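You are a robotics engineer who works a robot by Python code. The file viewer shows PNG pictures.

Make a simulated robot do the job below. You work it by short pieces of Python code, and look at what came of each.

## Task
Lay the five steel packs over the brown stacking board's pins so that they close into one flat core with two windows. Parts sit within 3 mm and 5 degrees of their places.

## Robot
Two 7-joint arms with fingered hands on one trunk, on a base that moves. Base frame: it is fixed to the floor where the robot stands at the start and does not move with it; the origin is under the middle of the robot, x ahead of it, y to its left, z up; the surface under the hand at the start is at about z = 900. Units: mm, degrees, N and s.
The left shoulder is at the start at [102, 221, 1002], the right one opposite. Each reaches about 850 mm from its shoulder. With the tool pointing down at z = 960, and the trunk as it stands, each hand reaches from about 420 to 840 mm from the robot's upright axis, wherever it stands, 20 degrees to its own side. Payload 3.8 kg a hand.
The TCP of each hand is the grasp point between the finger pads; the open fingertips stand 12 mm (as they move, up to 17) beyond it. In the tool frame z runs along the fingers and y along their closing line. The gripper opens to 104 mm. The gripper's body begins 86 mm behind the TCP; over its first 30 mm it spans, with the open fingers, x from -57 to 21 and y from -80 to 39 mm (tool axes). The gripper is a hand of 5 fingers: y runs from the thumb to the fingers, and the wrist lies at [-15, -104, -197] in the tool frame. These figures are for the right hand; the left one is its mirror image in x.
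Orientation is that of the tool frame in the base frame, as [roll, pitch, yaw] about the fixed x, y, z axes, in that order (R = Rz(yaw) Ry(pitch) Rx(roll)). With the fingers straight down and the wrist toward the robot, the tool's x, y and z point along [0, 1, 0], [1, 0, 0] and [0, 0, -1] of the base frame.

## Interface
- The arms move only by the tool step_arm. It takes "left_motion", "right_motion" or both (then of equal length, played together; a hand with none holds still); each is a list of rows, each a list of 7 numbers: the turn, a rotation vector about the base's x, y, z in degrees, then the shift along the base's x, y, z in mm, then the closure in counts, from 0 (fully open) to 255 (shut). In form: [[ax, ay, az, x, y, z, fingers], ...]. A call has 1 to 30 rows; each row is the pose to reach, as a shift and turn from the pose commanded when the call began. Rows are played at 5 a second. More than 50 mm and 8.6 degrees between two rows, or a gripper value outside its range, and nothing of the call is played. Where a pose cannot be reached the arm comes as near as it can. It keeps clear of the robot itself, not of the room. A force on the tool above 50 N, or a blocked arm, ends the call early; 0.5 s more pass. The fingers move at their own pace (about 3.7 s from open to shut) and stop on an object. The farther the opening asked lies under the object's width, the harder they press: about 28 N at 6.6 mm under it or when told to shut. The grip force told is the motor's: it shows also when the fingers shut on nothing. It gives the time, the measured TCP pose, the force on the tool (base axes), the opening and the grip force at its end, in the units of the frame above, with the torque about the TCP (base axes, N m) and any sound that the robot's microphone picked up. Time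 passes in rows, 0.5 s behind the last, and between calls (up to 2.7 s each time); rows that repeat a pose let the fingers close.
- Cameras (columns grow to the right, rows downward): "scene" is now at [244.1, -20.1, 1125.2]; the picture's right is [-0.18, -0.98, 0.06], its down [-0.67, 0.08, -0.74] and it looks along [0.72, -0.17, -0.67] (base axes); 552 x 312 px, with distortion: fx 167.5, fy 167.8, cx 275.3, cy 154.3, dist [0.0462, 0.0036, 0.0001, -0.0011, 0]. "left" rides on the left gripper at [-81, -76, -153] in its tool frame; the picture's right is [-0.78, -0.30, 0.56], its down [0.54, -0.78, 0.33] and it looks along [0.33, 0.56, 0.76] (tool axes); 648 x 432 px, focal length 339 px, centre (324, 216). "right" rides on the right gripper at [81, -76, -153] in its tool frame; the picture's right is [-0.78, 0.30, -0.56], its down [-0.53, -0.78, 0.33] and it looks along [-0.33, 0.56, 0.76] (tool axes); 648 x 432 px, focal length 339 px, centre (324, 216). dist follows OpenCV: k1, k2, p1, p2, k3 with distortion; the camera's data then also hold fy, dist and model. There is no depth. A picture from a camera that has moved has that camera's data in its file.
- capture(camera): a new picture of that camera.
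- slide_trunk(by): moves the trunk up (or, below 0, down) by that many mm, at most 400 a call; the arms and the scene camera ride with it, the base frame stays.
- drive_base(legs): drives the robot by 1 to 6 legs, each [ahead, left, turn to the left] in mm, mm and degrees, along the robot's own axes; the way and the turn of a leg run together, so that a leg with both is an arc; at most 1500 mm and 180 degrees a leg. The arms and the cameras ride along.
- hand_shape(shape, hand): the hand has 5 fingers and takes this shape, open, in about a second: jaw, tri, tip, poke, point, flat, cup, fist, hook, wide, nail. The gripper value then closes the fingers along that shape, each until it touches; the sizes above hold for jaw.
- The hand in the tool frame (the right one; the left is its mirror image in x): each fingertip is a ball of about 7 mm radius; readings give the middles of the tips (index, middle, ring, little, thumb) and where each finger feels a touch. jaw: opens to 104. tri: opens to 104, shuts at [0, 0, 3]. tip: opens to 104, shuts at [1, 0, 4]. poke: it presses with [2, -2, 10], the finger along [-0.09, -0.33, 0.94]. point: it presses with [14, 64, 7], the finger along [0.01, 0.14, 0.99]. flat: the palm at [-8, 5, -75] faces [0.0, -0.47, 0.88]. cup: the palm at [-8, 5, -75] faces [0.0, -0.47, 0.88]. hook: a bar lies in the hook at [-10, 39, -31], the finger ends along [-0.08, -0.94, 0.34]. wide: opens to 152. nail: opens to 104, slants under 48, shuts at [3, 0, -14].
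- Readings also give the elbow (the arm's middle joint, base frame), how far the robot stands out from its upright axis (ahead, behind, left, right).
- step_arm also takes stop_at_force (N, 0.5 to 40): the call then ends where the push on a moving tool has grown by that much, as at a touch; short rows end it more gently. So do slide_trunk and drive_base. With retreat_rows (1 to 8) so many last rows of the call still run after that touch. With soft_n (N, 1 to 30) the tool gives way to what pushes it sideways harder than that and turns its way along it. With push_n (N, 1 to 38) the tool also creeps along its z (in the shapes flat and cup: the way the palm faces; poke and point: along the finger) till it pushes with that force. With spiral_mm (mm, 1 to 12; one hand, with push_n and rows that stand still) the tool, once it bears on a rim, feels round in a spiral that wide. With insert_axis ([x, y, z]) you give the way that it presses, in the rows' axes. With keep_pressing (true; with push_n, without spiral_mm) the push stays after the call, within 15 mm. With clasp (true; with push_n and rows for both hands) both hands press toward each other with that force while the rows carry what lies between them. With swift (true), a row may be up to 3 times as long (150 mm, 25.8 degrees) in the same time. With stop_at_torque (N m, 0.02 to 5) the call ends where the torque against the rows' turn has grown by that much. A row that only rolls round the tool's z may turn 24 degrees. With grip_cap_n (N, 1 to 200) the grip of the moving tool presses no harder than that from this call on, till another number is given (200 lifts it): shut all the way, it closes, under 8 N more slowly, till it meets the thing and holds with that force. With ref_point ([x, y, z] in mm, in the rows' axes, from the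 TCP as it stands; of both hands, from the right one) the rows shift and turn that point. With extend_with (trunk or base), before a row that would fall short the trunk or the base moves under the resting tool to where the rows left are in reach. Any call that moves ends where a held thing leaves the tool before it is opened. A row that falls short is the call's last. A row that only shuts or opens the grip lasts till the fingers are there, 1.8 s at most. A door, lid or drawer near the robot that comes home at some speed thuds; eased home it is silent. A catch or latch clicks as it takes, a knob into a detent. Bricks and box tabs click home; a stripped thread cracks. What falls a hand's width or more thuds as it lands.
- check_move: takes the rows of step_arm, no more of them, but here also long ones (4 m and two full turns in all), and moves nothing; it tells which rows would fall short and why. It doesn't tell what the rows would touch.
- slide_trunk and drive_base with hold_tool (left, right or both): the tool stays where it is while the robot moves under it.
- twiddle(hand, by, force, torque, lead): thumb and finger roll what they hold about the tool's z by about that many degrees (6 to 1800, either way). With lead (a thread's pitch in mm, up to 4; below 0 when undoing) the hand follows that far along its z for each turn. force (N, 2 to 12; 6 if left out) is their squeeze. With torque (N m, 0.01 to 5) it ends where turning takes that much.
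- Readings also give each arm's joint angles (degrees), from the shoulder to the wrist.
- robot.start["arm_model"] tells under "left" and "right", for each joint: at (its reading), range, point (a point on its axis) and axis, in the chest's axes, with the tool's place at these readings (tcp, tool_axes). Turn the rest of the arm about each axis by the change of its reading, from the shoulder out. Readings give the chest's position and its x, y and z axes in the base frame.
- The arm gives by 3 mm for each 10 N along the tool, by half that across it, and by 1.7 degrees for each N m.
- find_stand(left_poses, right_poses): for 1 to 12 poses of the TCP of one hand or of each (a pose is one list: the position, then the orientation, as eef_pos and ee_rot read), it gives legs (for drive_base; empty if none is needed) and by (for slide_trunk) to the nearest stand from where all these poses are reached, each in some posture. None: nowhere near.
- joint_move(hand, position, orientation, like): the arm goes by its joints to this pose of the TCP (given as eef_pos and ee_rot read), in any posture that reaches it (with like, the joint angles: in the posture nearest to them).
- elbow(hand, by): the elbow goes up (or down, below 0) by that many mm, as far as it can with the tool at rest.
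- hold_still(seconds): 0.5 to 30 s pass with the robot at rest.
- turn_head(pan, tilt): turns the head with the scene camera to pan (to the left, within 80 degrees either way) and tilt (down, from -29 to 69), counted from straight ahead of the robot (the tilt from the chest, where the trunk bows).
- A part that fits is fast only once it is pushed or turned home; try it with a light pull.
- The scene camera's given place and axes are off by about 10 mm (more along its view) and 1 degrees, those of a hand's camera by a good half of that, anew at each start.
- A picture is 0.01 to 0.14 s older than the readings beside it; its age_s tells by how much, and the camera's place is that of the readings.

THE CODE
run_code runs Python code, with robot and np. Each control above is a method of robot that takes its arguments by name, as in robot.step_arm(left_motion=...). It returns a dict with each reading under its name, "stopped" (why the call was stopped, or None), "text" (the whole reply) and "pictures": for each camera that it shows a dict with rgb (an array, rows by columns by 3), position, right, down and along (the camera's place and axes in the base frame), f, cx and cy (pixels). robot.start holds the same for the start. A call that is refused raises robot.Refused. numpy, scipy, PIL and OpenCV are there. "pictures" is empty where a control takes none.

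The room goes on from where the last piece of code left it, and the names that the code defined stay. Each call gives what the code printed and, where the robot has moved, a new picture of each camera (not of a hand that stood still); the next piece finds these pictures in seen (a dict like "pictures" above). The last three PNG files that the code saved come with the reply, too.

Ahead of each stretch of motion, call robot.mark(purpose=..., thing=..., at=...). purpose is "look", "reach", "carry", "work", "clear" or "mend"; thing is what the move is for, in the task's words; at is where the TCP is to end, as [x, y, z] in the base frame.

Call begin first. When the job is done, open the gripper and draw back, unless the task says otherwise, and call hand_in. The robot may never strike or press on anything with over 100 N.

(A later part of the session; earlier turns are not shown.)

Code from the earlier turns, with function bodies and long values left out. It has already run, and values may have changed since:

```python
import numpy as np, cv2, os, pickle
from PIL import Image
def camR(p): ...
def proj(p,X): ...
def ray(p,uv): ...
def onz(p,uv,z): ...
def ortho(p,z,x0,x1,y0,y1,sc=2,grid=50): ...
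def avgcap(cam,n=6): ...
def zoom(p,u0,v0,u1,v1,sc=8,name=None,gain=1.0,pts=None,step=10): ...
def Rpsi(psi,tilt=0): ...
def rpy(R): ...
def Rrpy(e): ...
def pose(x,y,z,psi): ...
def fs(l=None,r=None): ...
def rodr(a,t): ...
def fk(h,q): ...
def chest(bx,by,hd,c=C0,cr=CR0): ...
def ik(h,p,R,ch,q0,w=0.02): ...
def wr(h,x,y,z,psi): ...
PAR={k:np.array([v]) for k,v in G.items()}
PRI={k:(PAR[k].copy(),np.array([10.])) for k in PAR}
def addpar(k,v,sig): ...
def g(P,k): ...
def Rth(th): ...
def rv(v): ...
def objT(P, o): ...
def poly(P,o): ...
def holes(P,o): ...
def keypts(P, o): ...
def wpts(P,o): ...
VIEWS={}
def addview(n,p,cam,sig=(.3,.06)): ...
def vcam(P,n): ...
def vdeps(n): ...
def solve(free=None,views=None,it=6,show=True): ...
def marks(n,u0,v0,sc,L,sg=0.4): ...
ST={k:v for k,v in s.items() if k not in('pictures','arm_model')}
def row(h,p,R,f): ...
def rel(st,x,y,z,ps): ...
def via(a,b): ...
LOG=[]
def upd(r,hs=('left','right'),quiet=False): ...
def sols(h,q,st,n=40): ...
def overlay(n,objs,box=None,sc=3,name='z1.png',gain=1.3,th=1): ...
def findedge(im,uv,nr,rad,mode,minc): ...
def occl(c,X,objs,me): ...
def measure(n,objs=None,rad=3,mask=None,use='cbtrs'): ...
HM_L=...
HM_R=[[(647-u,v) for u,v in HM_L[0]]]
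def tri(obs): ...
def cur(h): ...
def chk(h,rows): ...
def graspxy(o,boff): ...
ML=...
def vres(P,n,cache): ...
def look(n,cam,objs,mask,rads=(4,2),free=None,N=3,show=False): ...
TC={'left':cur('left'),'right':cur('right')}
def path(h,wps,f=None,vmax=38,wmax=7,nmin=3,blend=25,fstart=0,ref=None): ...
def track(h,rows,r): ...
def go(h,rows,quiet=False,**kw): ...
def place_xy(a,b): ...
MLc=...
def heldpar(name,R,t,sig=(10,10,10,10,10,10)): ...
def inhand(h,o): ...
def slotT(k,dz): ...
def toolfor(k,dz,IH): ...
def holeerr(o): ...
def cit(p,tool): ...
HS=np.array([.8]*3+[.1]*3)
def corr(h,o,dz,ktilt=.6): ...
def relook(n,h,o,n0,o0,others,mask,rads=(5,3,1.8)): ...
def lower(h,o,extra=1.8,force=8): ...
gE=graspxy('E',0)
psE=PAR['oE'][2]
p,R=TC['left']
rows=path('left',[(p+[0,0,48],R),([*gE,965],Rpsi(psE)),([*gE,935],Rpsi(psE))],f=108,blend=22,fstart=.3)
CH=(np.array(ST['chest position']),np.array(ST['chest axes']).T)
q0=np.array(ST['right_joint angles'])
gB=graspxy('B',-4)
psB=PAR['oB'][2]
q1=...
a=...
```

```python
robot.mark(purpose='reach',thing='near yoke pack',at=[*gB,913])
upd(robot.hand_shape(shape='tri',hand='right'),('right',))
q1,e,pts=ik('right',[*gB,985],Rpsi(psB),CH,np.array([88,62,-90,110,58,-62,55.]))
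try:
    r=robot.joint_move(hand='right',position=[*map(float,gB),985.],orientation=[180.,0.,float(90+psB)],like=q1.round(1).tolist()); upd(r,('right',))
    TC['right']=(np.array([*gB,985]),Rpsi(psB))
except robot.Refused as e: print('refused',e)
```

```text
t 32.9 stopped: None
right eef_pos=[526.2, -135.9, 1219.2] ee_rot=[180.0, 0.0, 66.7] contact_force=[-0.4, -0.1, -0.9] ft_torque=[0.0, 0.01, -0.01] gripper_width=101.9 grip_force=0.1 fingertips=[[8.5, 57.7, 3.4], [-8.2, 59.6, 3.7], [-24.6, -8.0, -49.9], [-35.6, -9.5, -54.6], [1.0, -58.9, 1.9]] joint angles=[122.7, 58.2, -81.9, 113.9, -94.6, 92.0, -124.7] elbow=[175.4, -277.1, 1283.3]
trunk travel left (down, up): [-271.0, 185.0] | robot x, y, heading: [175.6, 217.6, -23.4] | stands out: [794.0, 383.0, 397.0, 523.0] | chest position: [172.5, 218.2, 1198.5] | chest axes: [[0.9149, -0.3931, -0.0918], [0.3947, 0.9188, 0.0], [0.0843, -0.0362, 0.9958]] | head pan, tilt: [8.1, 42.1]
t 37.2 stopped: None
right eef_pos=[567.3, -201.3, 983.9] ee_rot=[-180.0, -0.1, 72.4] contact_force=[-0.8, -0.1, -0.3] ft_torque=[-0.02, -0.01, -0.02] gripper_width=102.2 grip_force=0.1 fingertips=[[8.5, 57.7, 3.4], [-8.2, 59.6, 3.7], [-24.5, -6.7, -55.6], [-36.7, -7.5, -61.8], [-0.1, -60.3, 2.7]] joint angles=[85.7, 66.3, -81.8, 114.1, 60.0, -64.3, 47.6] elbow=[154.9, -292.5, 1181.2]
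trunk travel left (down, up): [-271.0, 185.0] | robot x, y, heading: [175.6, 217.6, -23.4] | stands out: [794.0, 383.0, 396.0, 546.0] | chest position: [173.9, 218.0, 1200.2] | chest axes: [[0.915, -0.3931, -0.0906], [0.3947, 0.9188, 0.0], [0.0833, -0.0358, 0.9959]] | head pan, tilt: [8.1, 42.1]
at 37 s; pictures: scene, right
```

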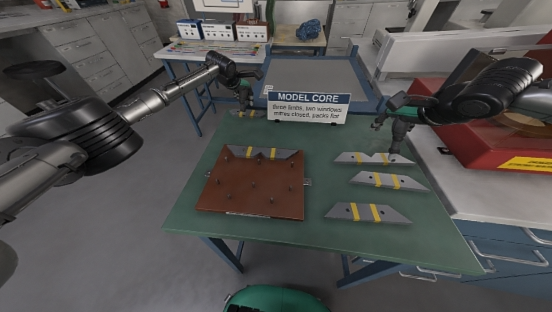

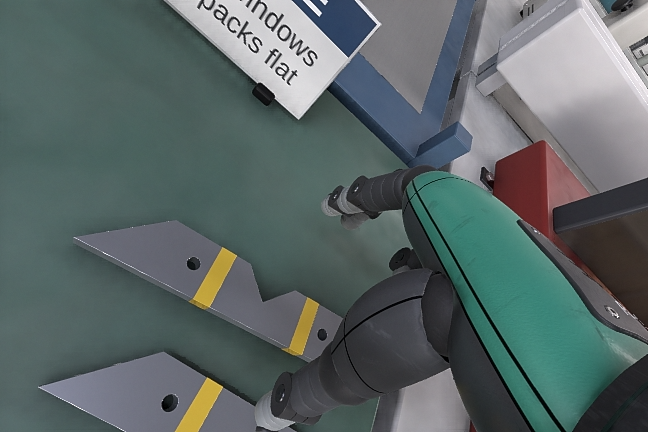

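```python
mir=lambda M:[[(647-u,v) for u,v in pl] for pl in M]
MR,MRc=mir(ML),mir(MLc)
def dropview(n,objs=()):
    VIEWS.pop(n); PAR.pop('v'+n); 
    for o in objs: PAR.pop('o'+o)
look('r12','right',['B','C'],HM_R,()); PRI['vr12']=(np.zeros(6),HS.copy())
for rad in(4,2): measure('r12',rad=rad); solve(['vr12'],['r12'],show=rad==2)
solve(show=False); print(PAR['oB'],PAR['mright'],PAR['vr12'])
gB=graspxy('B',-4); psB=PAR['oB'][2]
rows=path('right',[([*gB,936],Rpsi(psB))],f=128,vmax=11)
if np.abs(PAR['vr12'][:3]).max()<3 and chk('right',rows): r=go('right',rows)
look('r13','right',['B','C'],MR,()); PRI['vr13']=(np.zeros(6),HS.copy())
for rad in(5,3,2): measure('r13',rad=rad); solve(['vr13'],['r13'],show=2*(rad==2))
overlay('r13',['B','C'],(0,100,508,432),3.6,'z1.png',1.6);
RTC={'left':Rrpy([23.55,-33.82,-159.03])}; RTC['right']=np.diag([-1,1,1])@RTC['left']@np.diag([-1,1,1])
TTC={'left':np.array([-81,-76.4,-152.7]),'right':np.array([81,-76.4,-152.7])}
def toolofview(n):
    V=VIEWS[n]; Rt=camR(V['p'])@RTC[V['cam']].T; return V['p']['position']-Rt@TTC[V['cam']],Rt
p,R=toolofview('r13'); print(p,rpy(R)); tips=np.array(ST['right_fingertips'])@R.T+p
Q=dict(PAR); Q['vr13']=np.zeros(6); uv=proj(vcam(Q,'r13'),tips); print(uv)
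zoom(VIEWS['r13']['p'],260,200,400,400,7,'z2.png',2.,uv);
```

```text
{'r12': (161, 0.21)}
[ 572.21039261 -203.07354643  -17.44965969] [ 4.71456497 -5.27376456  0.8372849   0.2608143   0.27852525 -0.56702802] [-0.19221882 -0.44904844  0.59536164 -0.03038991  0.02791521  0.04968765]
9 rows: every row is in reach
t 39.2 stopped: None
right eef_pos=[570.1, -200.9, 936.6] ee_rot=[179.9, -0.1, 72.4] contact_force=[0.0, 0.3, -0.5] ft_torque=[-0.01, 0.0, 0.01] gripper_width=51.6 grip_force=0.1 fingertips=[[7.9, 32.9, 4.2], [-9.0, 32.8, 3.6], [-24.5, -6.7, -55.6], [-37.7, -7.9, -61.4], [-0.1, -33.8, 3.4]] joint angles=[83.3, 65.5, -86.6, 112.7, 54.7, -58.7, 50.6] elbow=[157.0, -291.3, 1167.0]
right joints allow a turn about the tool's z of: [140.0, -190.0] | trunk travel left (down, up): [-271.0, 185.0] | robot x, y, heading: [175.6, 217.6, -23.4] | stands out: [794.0, 383.0, 397.0, 542.0] | chest position: [173.5, 218.0, 1198.7] | chest axes: [[0.9149, -0.393, -0.0922], [0.3947, 0.9188, 0.0], [0.0847, -0.0364, 0.9957]] | head pan, tilt: [8.1, 42.1]
right meas-cmd [1.71 0.97 0.6 ] [ 0.07 -0.13 -0.15]

vr13 [-0.92 -0.51  0.97  0.07  0.02  0.03] +- [0.09 0.09 0.15 0.08 0.09 0.05]
{'r13': (129, 0.25)}
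[ 571.00469931 -200.50462754  935.40880989] [179.89313268  -0.02066317  72.44510606]
[[317.42619397 236.89059114]
 [339.18965608 251.13367422]
 [422.47359068 310.57118774]
 [453.15266462 325.36156897]
 [288.72199409 353.10895891]]
at 39 s; pictures: scene, right, z1.png, z2.png
```

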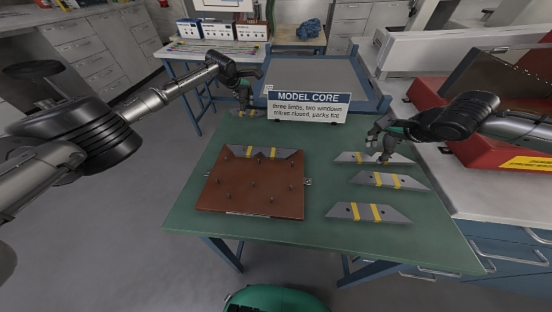

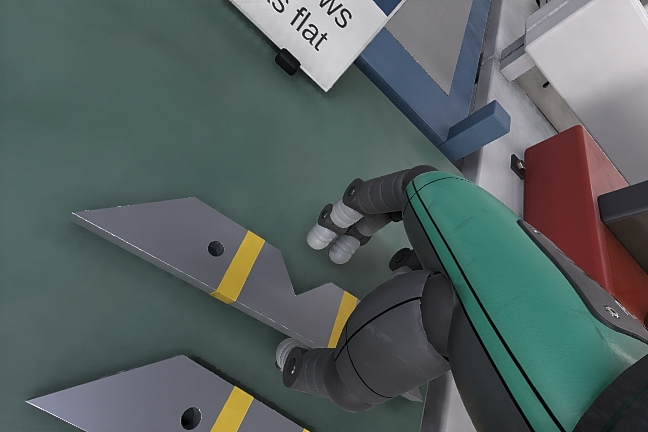

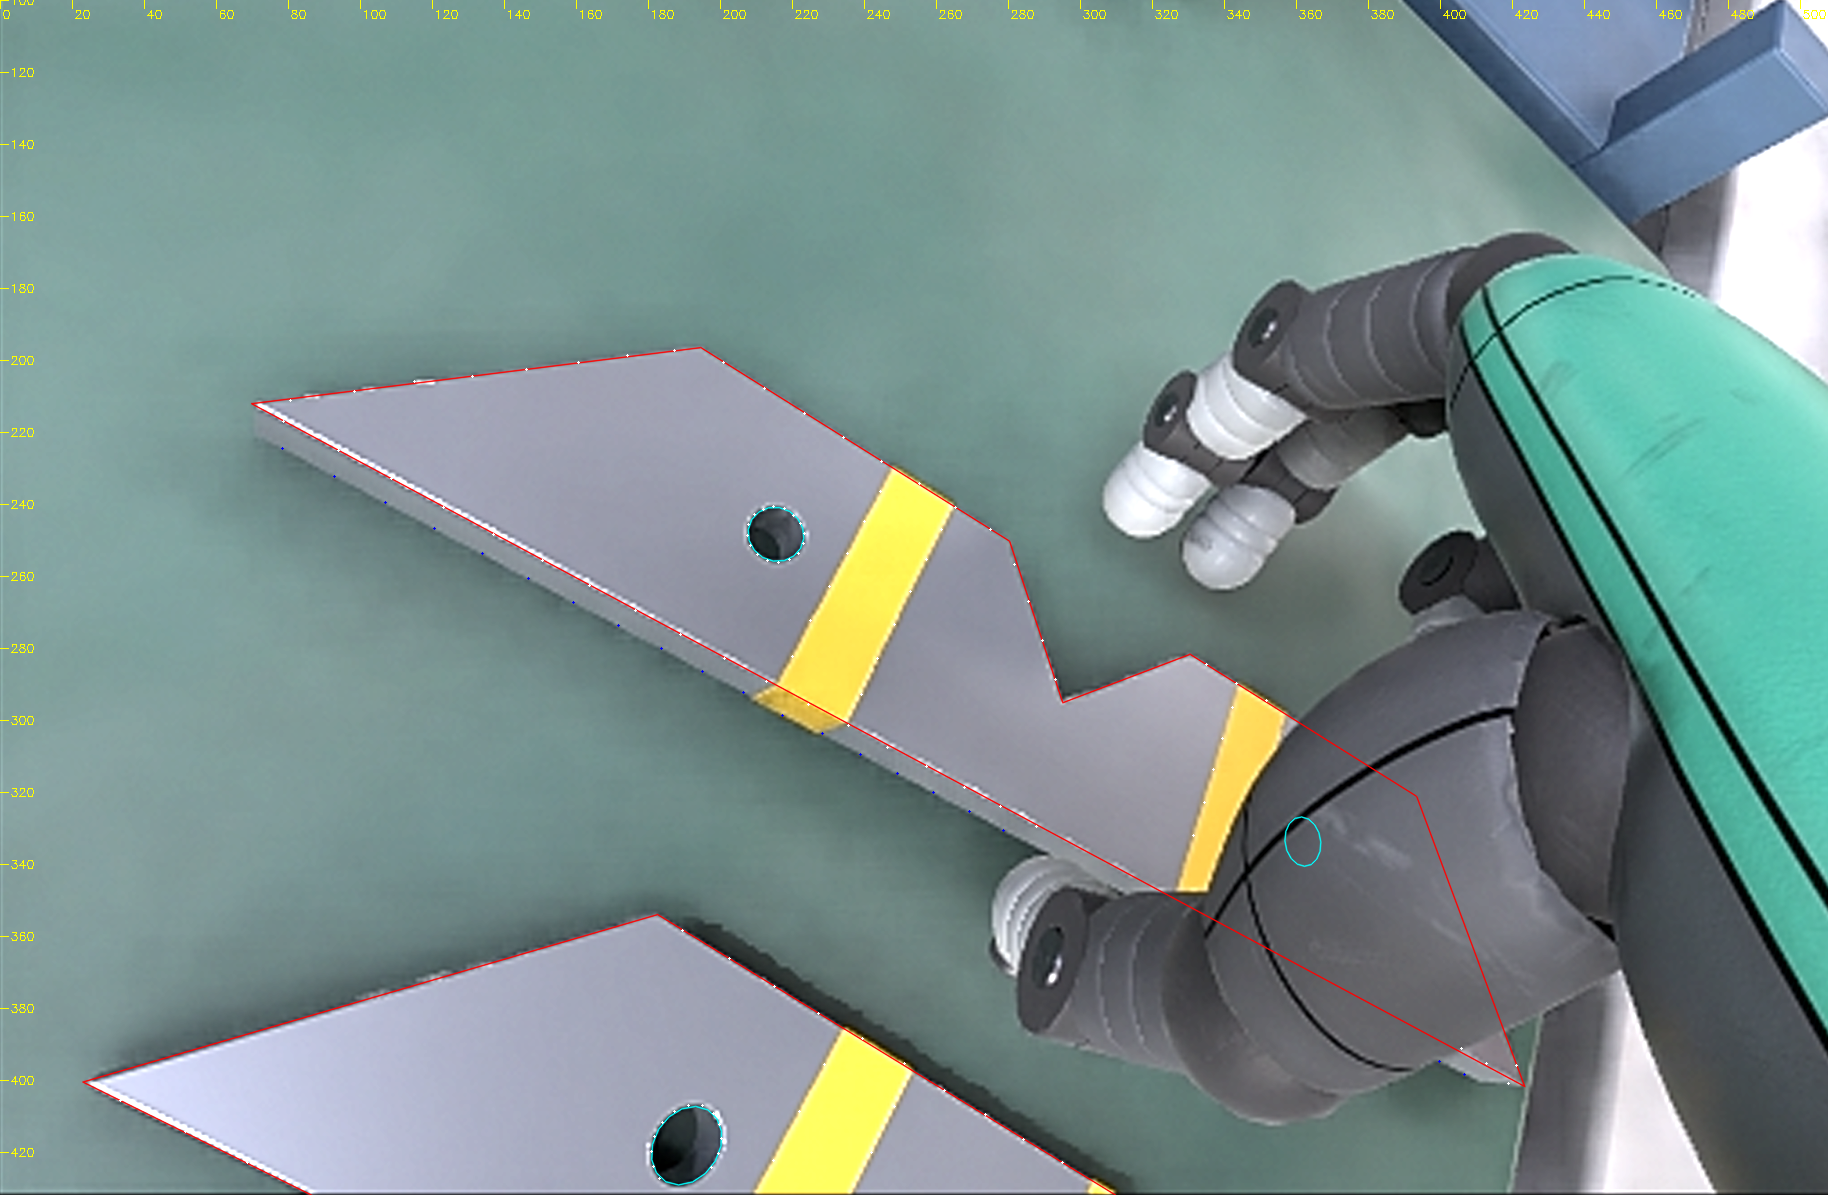

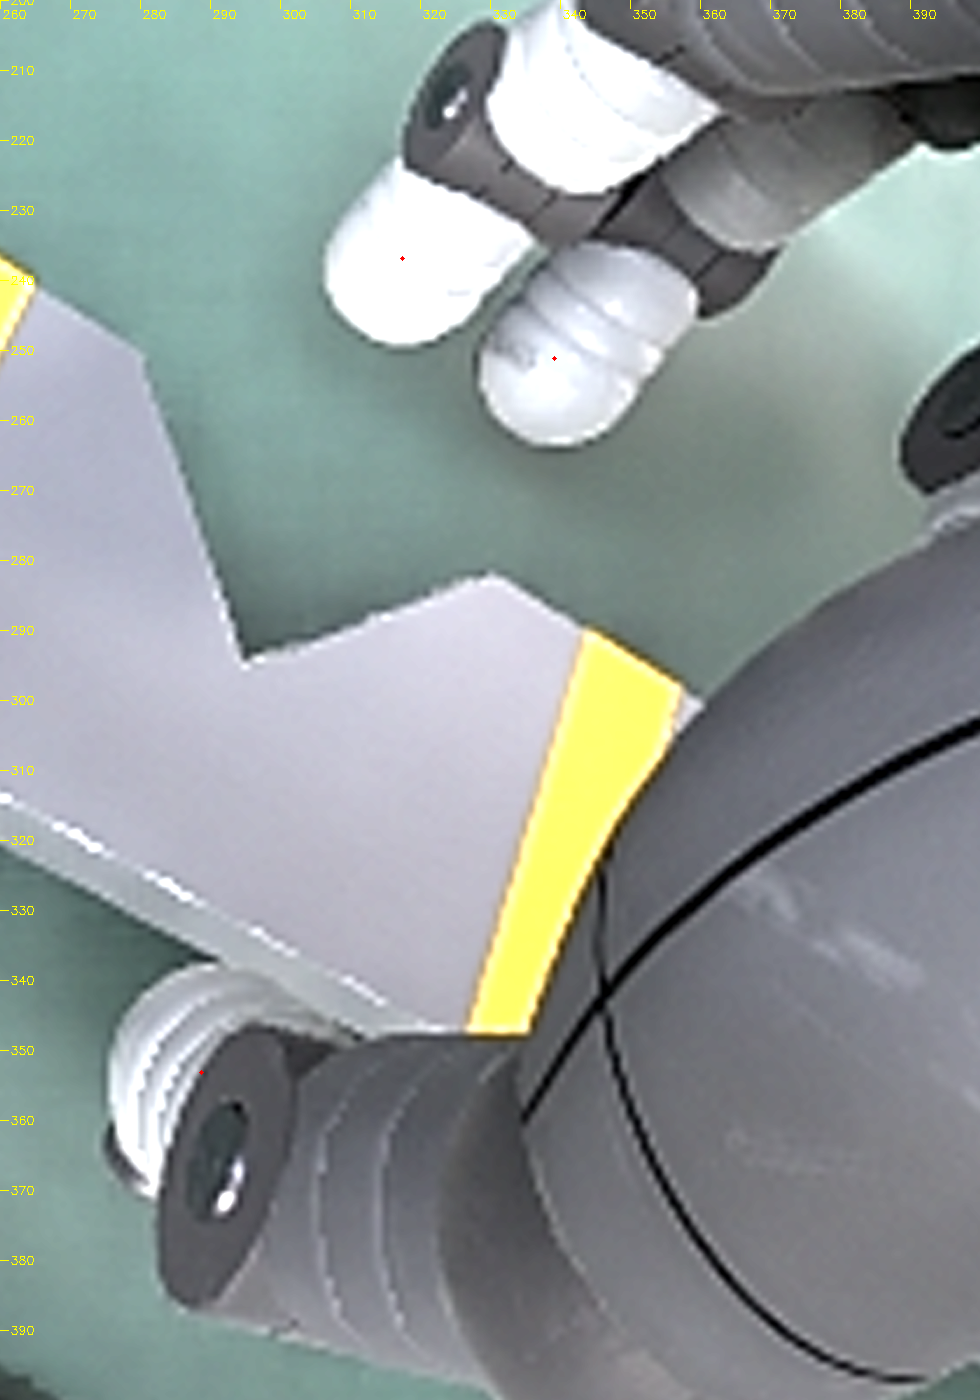

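```python
def vtool(n):
    p,R=toolofview(n); d=PAR['v'+n]; return p+d[:3],rv(d[3:])@R
def retrack(h,n): TC[h]=vtool(n)
retrack('right','r13'); Rg=Rpsi(psB)
rows=path('right',[(np.array([*gB,912.4])+Rg@[.5,0,0],Rg)],vmax=6.5,nmin=5)
r=go('right',rows,stop_at_force=4)
if not r['stopped']: r=go('right',[[0,0,0,0,0,0,255]])
addpar('oB1',PAR['oB'],[10]*3); look('r14','right',['B1','C'],MRc+MR,(4,2),['oB1','vr14']); print(PAR['oB1'],PAR['vr14'])
overlay('r14',['B1','C'],(0,100,508,432),3.6,'z1.png',1.6);
```

```text
t 41.0 stopped: None
right eef_pos=[567.1, -204.0, 912.4] ee_rot=[179.9, 0.0, 72.4] contact_force=[0.2, -0.3, 1.4] ft_torque=[-0.03, -0.05, 0.01] gripper_width=51.6 grip_force=0.0 fingertips=[[7.9, 32.9, 4.2], [-9.0, 32.8, 3.6], [-24.5, -6.7, -55.6], [-37.7, -7.9, -61.4], [-0.1, -33.8, 3.4]] joint angles=[80.5, 65.4, -87.6, 112.0, 51.5, -56.1, 52.0] elbow=[154.7, -288.8, 1159.7]
right_touch: [[12.7, 34.4, 11.4], [-13.1, 32.1, 12.7], -, -, -] | right joints allow a turn about the tool's z of: [140.0, -190.0] | trunk travel left (down, up): [-271.0, 185.0] | robot x, y, heading: [175.6, 217.6, -23.4] | stands out: [794.0, 383.0, 397.0, 542.0] | chest position: [173.4, 218.2, 1198.7] | chest axes: [[0.9149, -0.393, -0.092], [0.3947, 0.9188, -0.0001], [0.0845, -0.0362, 0.9958]] | head pan, tilt: [8.1, 42.1]
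right meas-cmd [-1.44 -2.6  -0.  ] [-0.03 -0.1  -0.15]
t 43.1 stopped: None
right eef_pos=[566.8, -204.3, 912.4] ee_rot=[180.0, 0.0, 72.5] contact_force=[-1.2, 0.0, 2.1] ft_torque=[0.02, -0.08, 0.01] gripper_width=23.1 grip_force=28.1 fingertips=[[7.5, 16.8, 4.0], [-8.2, 21.1, 2.6], [-24.4, -7.3, -60.0], [-36.6, -7.8, -66.3], [0.3, -18.3, 2.0]] joint angles=[80.5, 65.4, -87.6, 112.0, 51.5, -56.1, 52.1] elbow=[154.7, -288.8, 1159.7]
left_mean force: [0.0, -0.1, 0.03] | right_mean force: [0.44, -0.35, 2.12] | right_touch: [[11.1, 14.8, 4.7], [-12.1, 18.0, 3.6], -, -, [0.1, -13.8, 1.9]] | right joints allow a turn about the tool's z of: [140.0, -190.0] | trunk travel left (down, up): [-271.0, 185.0] | robot x, y, heading: [175.6, 217.6, -23.5] | stands out: [794.0, 383.0, 397.0, 542.0] | chest position: [173.0, 218.1, 1198.7] | chest axes: [[0.9149, -0.3931, -0.0918], [0.3948, 0.9188, 0.0001], [0.0843, -0.0363, 0.9958]] | head pan, tilt: [8.1, 42.1]
right meas-cmd [-1.74 -2.9  -0.  ] [-0.    0.   -0.05]
[ 572.33170949 -202.9822391   -17.38526985] [-0.3513267  -1.29448028 -0.06697178 -0.02998946  0.03173795  0.07394289]
at 43 s; pictures: scene, right, z1.png
```

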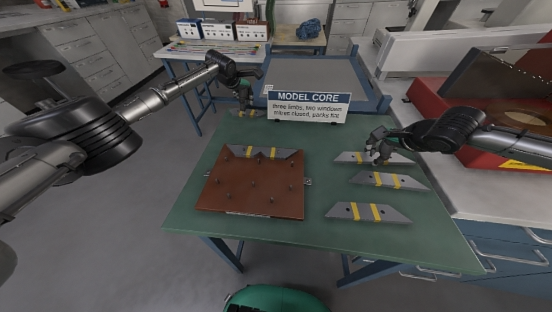

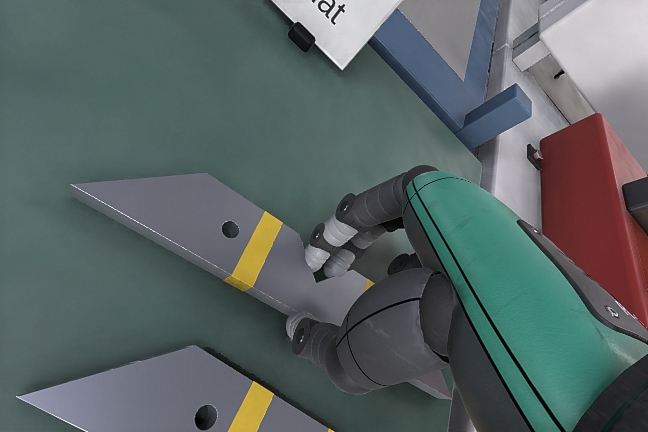

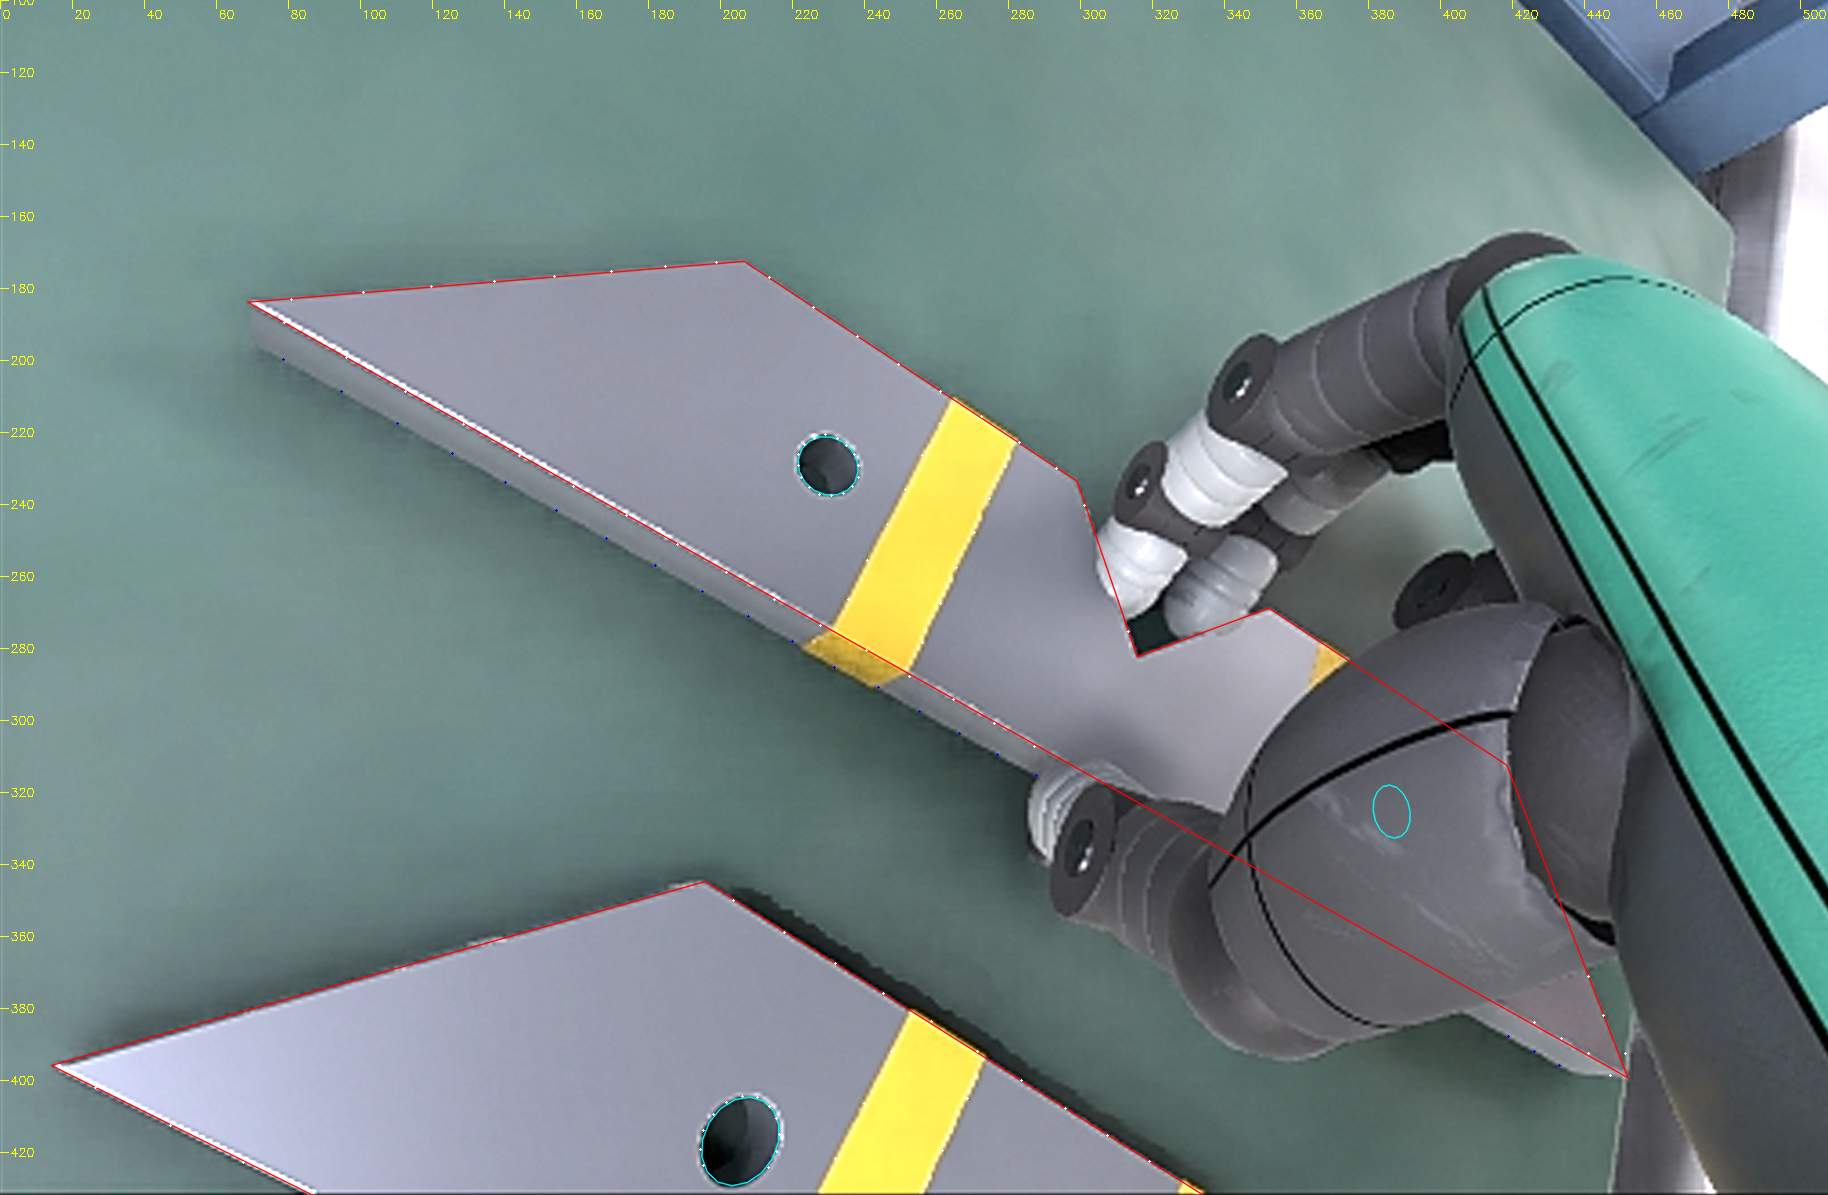

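```python
TC['right']=(TC['right'][0]+[-1.6,-1.2,0],TC['right'][1])
robot.mark(purpose='carry',thing='near yoke pack',at=[*place_xy(0,-84),927])
p,R=TC['right']
r=go('right',path('right',[(p+[0,0,54],R)],vmax=14))
MRb=[[(647,320),(527,210),(440,160),(402,165),(340,188),(310,222),(300,250),(306,275),(325,281),(345,279),(360,262),(385,262),(372,283),(345,305),(336,320),(315,309),(292,309),(282,322),(285,345),(300,362),(335,395),(360,400),(410,387),(447,370),(480,432),(647,432)]]
relook('r15','right','B2','r14','B1',['C'],MRb,(8,6,4,2))
overlay('r15',['B2','C'],(0,100,508,432),3.6,'z1.png',1.6);
```

```text
t 45.9 stopped: None
right eef_pos=[566.9, -202.3, 966.4] ee_rot=[180.0, 0.0, 72.6] contact_force=[0.1, -0.2, -6.1] ft_torque=[-0.03, 0.01, -0.03] gripper_width=21.5 grip_force=27.6 fingertips=[[7.5, 16.8, 4.0], [-8.2, 21.7, 4.4], [-25.0, -4.1, -66.4], [-37.0, -5.4, -71.6], [0.3, -18.3, 2.0]] joint angles=[84.7, 66.6, -83.4, 114.3, 58.1, -62.3, 48.6] elbow=[151.4, -289.2, 1174.0]
left_touch: [-, [9.1, 61.7, -26.9], -, -, -] | right_touch: [[11.9, 14.4, 3.6], [-11.6, 18.9, 3.7], -, -, [0.2, -14.4, 3.5]] | right joints allow a turn about the tool's z of: [140.0, -190.0] | trunk travel left (down, up): [-271.0, 185.0] | robot x, y, heading: [175.6, 217.6, -23.4] | stands out: [795.0, 383.0, 397.0, 547.0] | chest position: [174.2, 216.4, 1198.8] | chest axes: [[0.9149, -0.393, -0.0928], [0.3947, 0.9188, 0.0003], [0.0851, -0.0369, 0.9957]] | head pan, tilt: [8.1, 42.1]
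right meas-cmd [-0.04  0.3  -0.  ] [-0.    0.    0.05]
r15 [ 571.61 -202.5   963.99   -0.9     1.32  -16.86] view [ 0.61 -0.51 -0.32 -0.   -0.02 -0.04] 130 0.25
hole bottoms minus pin feet (base axes): [[40.97, -384.53, 36.72], [49.69, -387.55, 39.11]] tilt [-0.9   1.32]
at 46 s; pictures: scene, right, z1.png
```

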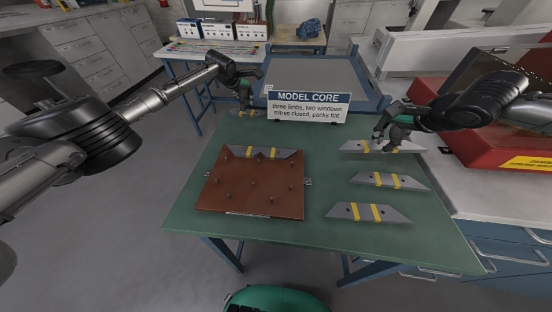

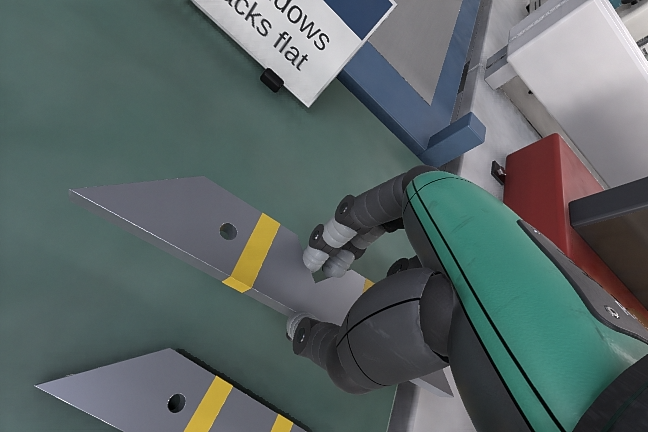

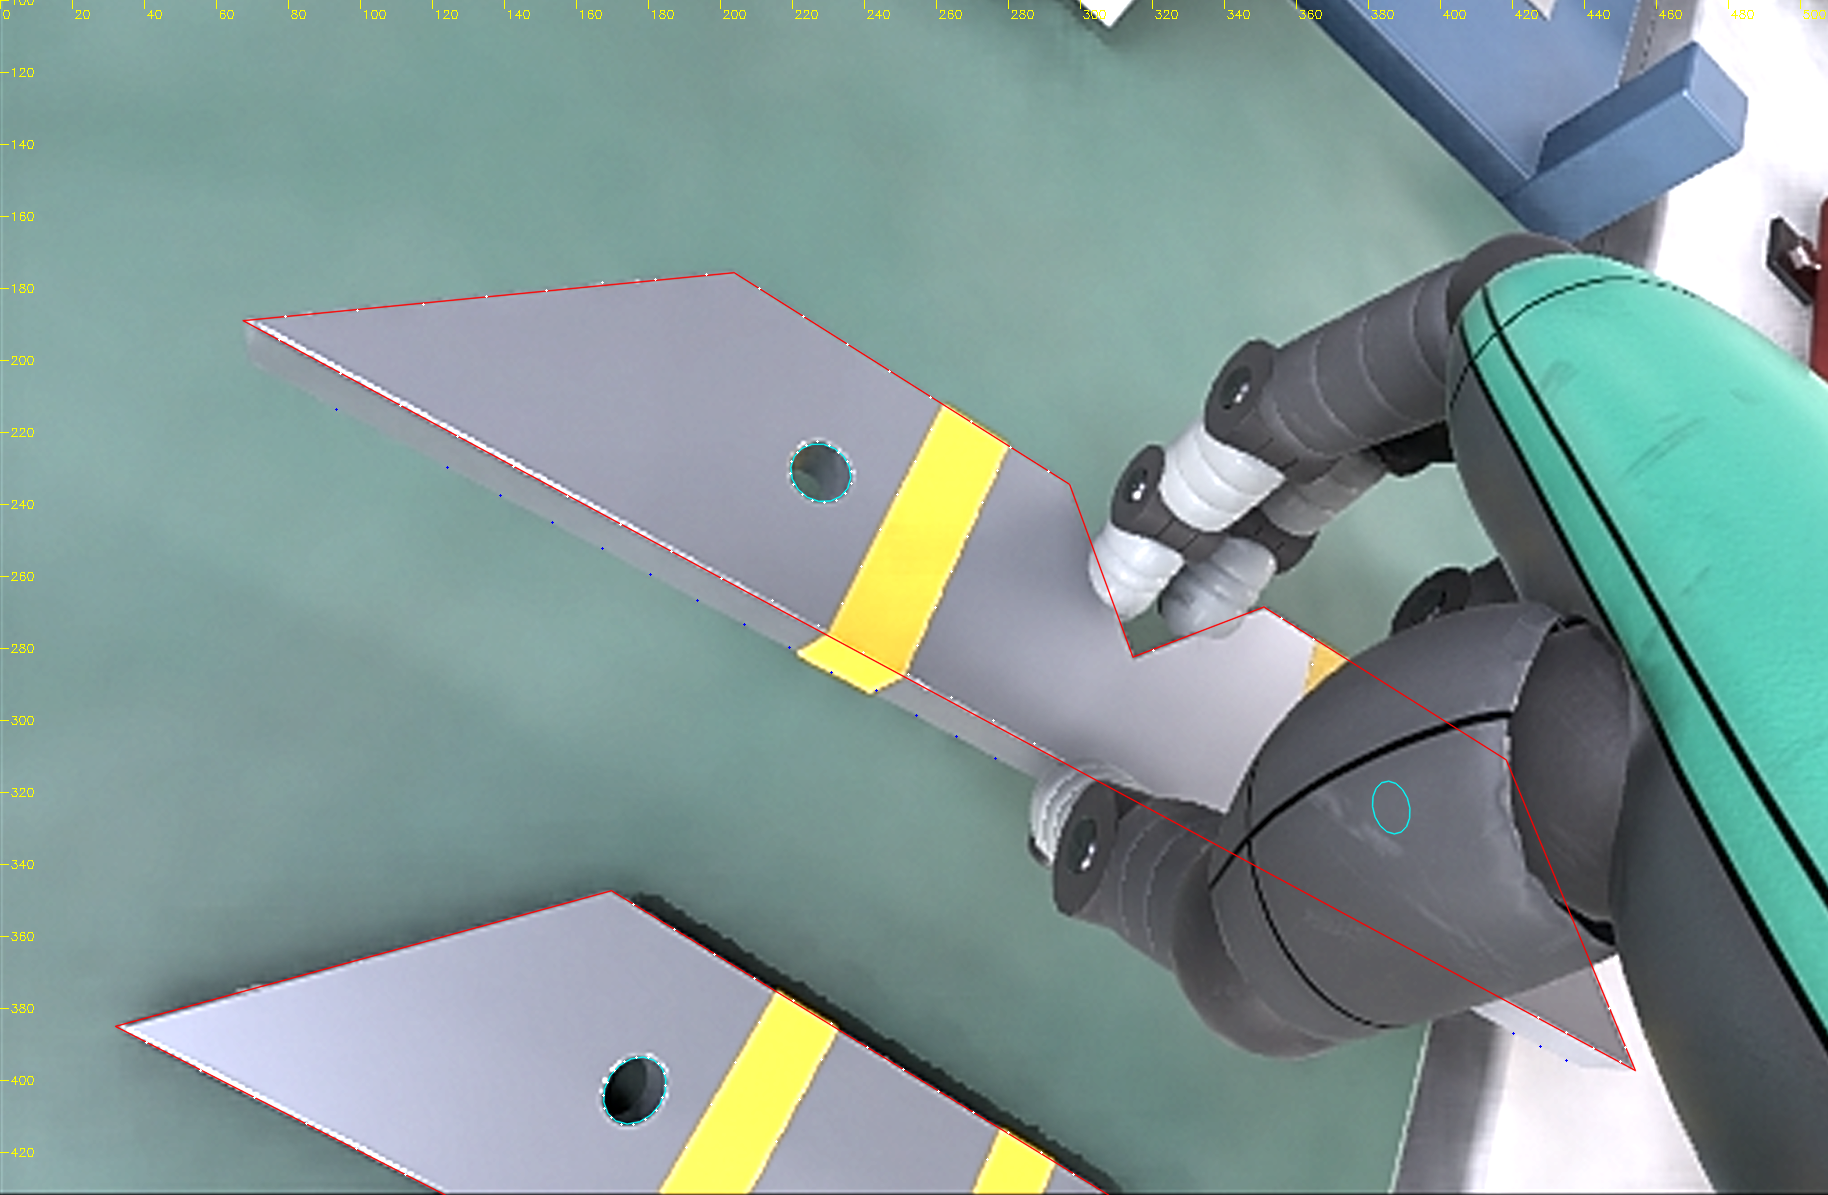

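```python
print([(L['clock'],L.get('left_touch'),L['left_contact_force'],L['left_eef_pos']) for L in LOG[-7:]])
look('l16','left',['E'],ML+HM_L,()); PRI['vl16']=(np.zeros(6),HS.copy())
for rad in(5,3,2): measure('l16',rad=rad); solve(['vl16'],['l16'],show=2*(rad==2))
print(vtool('l16')[0])
overlay('l16',['E'],(150,100,500,420),4.5,'z1.png',1.8)
a=zoom(VIEWS['l8']['p'],120,60,280,200,6,None,1.6); b=zoom(VIEWS['l2']['p'],290,120,450,260,6,None,1.6)
Image.fromarray(np.hstack([a,b])).save('z2.png')
a=zoom(VIEWS['l10']['p'],100,50,260,190,6,None,1.6); b=zoom(VIEWS['l5']['p'],60,150,220,290,6,None,1.6)
Image.fromarray(np.hstack([a,b])).save('z3.png')
```

```text
[(32.0, None, [-0.4, 0.1, -0.1], [927.8, 131.4, 932.5]), (32.9, None, [0.9, -1.3, -0.7], [928.0, 131.1, 932.9]), (37.2, None, [-0.9, -0.8, -0.7], [927.9, 131.2, 932.9]), (39.2, None, [-0.6, 0.2, 0.8], [928.0, 131.2, 932.8]), (41.0, None, [-1.2, 0.1, -1.1], [927.9, 131.3, 933.0]), (43.1, None, [-0.3, 0.4, 0.2], [927.9, 129.6, 934.2]), (45.9, [None, [9.1, 61.7, -26.9], None, None, None], [-1.2, 0.4, -0.2], [928.9, 130.1, 933.2])]

vl16 [ 0.09  2.04 -0.42  0.02  0.02 -0.03] +- [0.19 0.11 0.35 0.1  0.1  0.09]
{'l16': (75, 0.23)}
[928.02599931 131.40399285 932.7921121 ]
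at 46 s; pictures: z1.png, z2.png, z3.png
```

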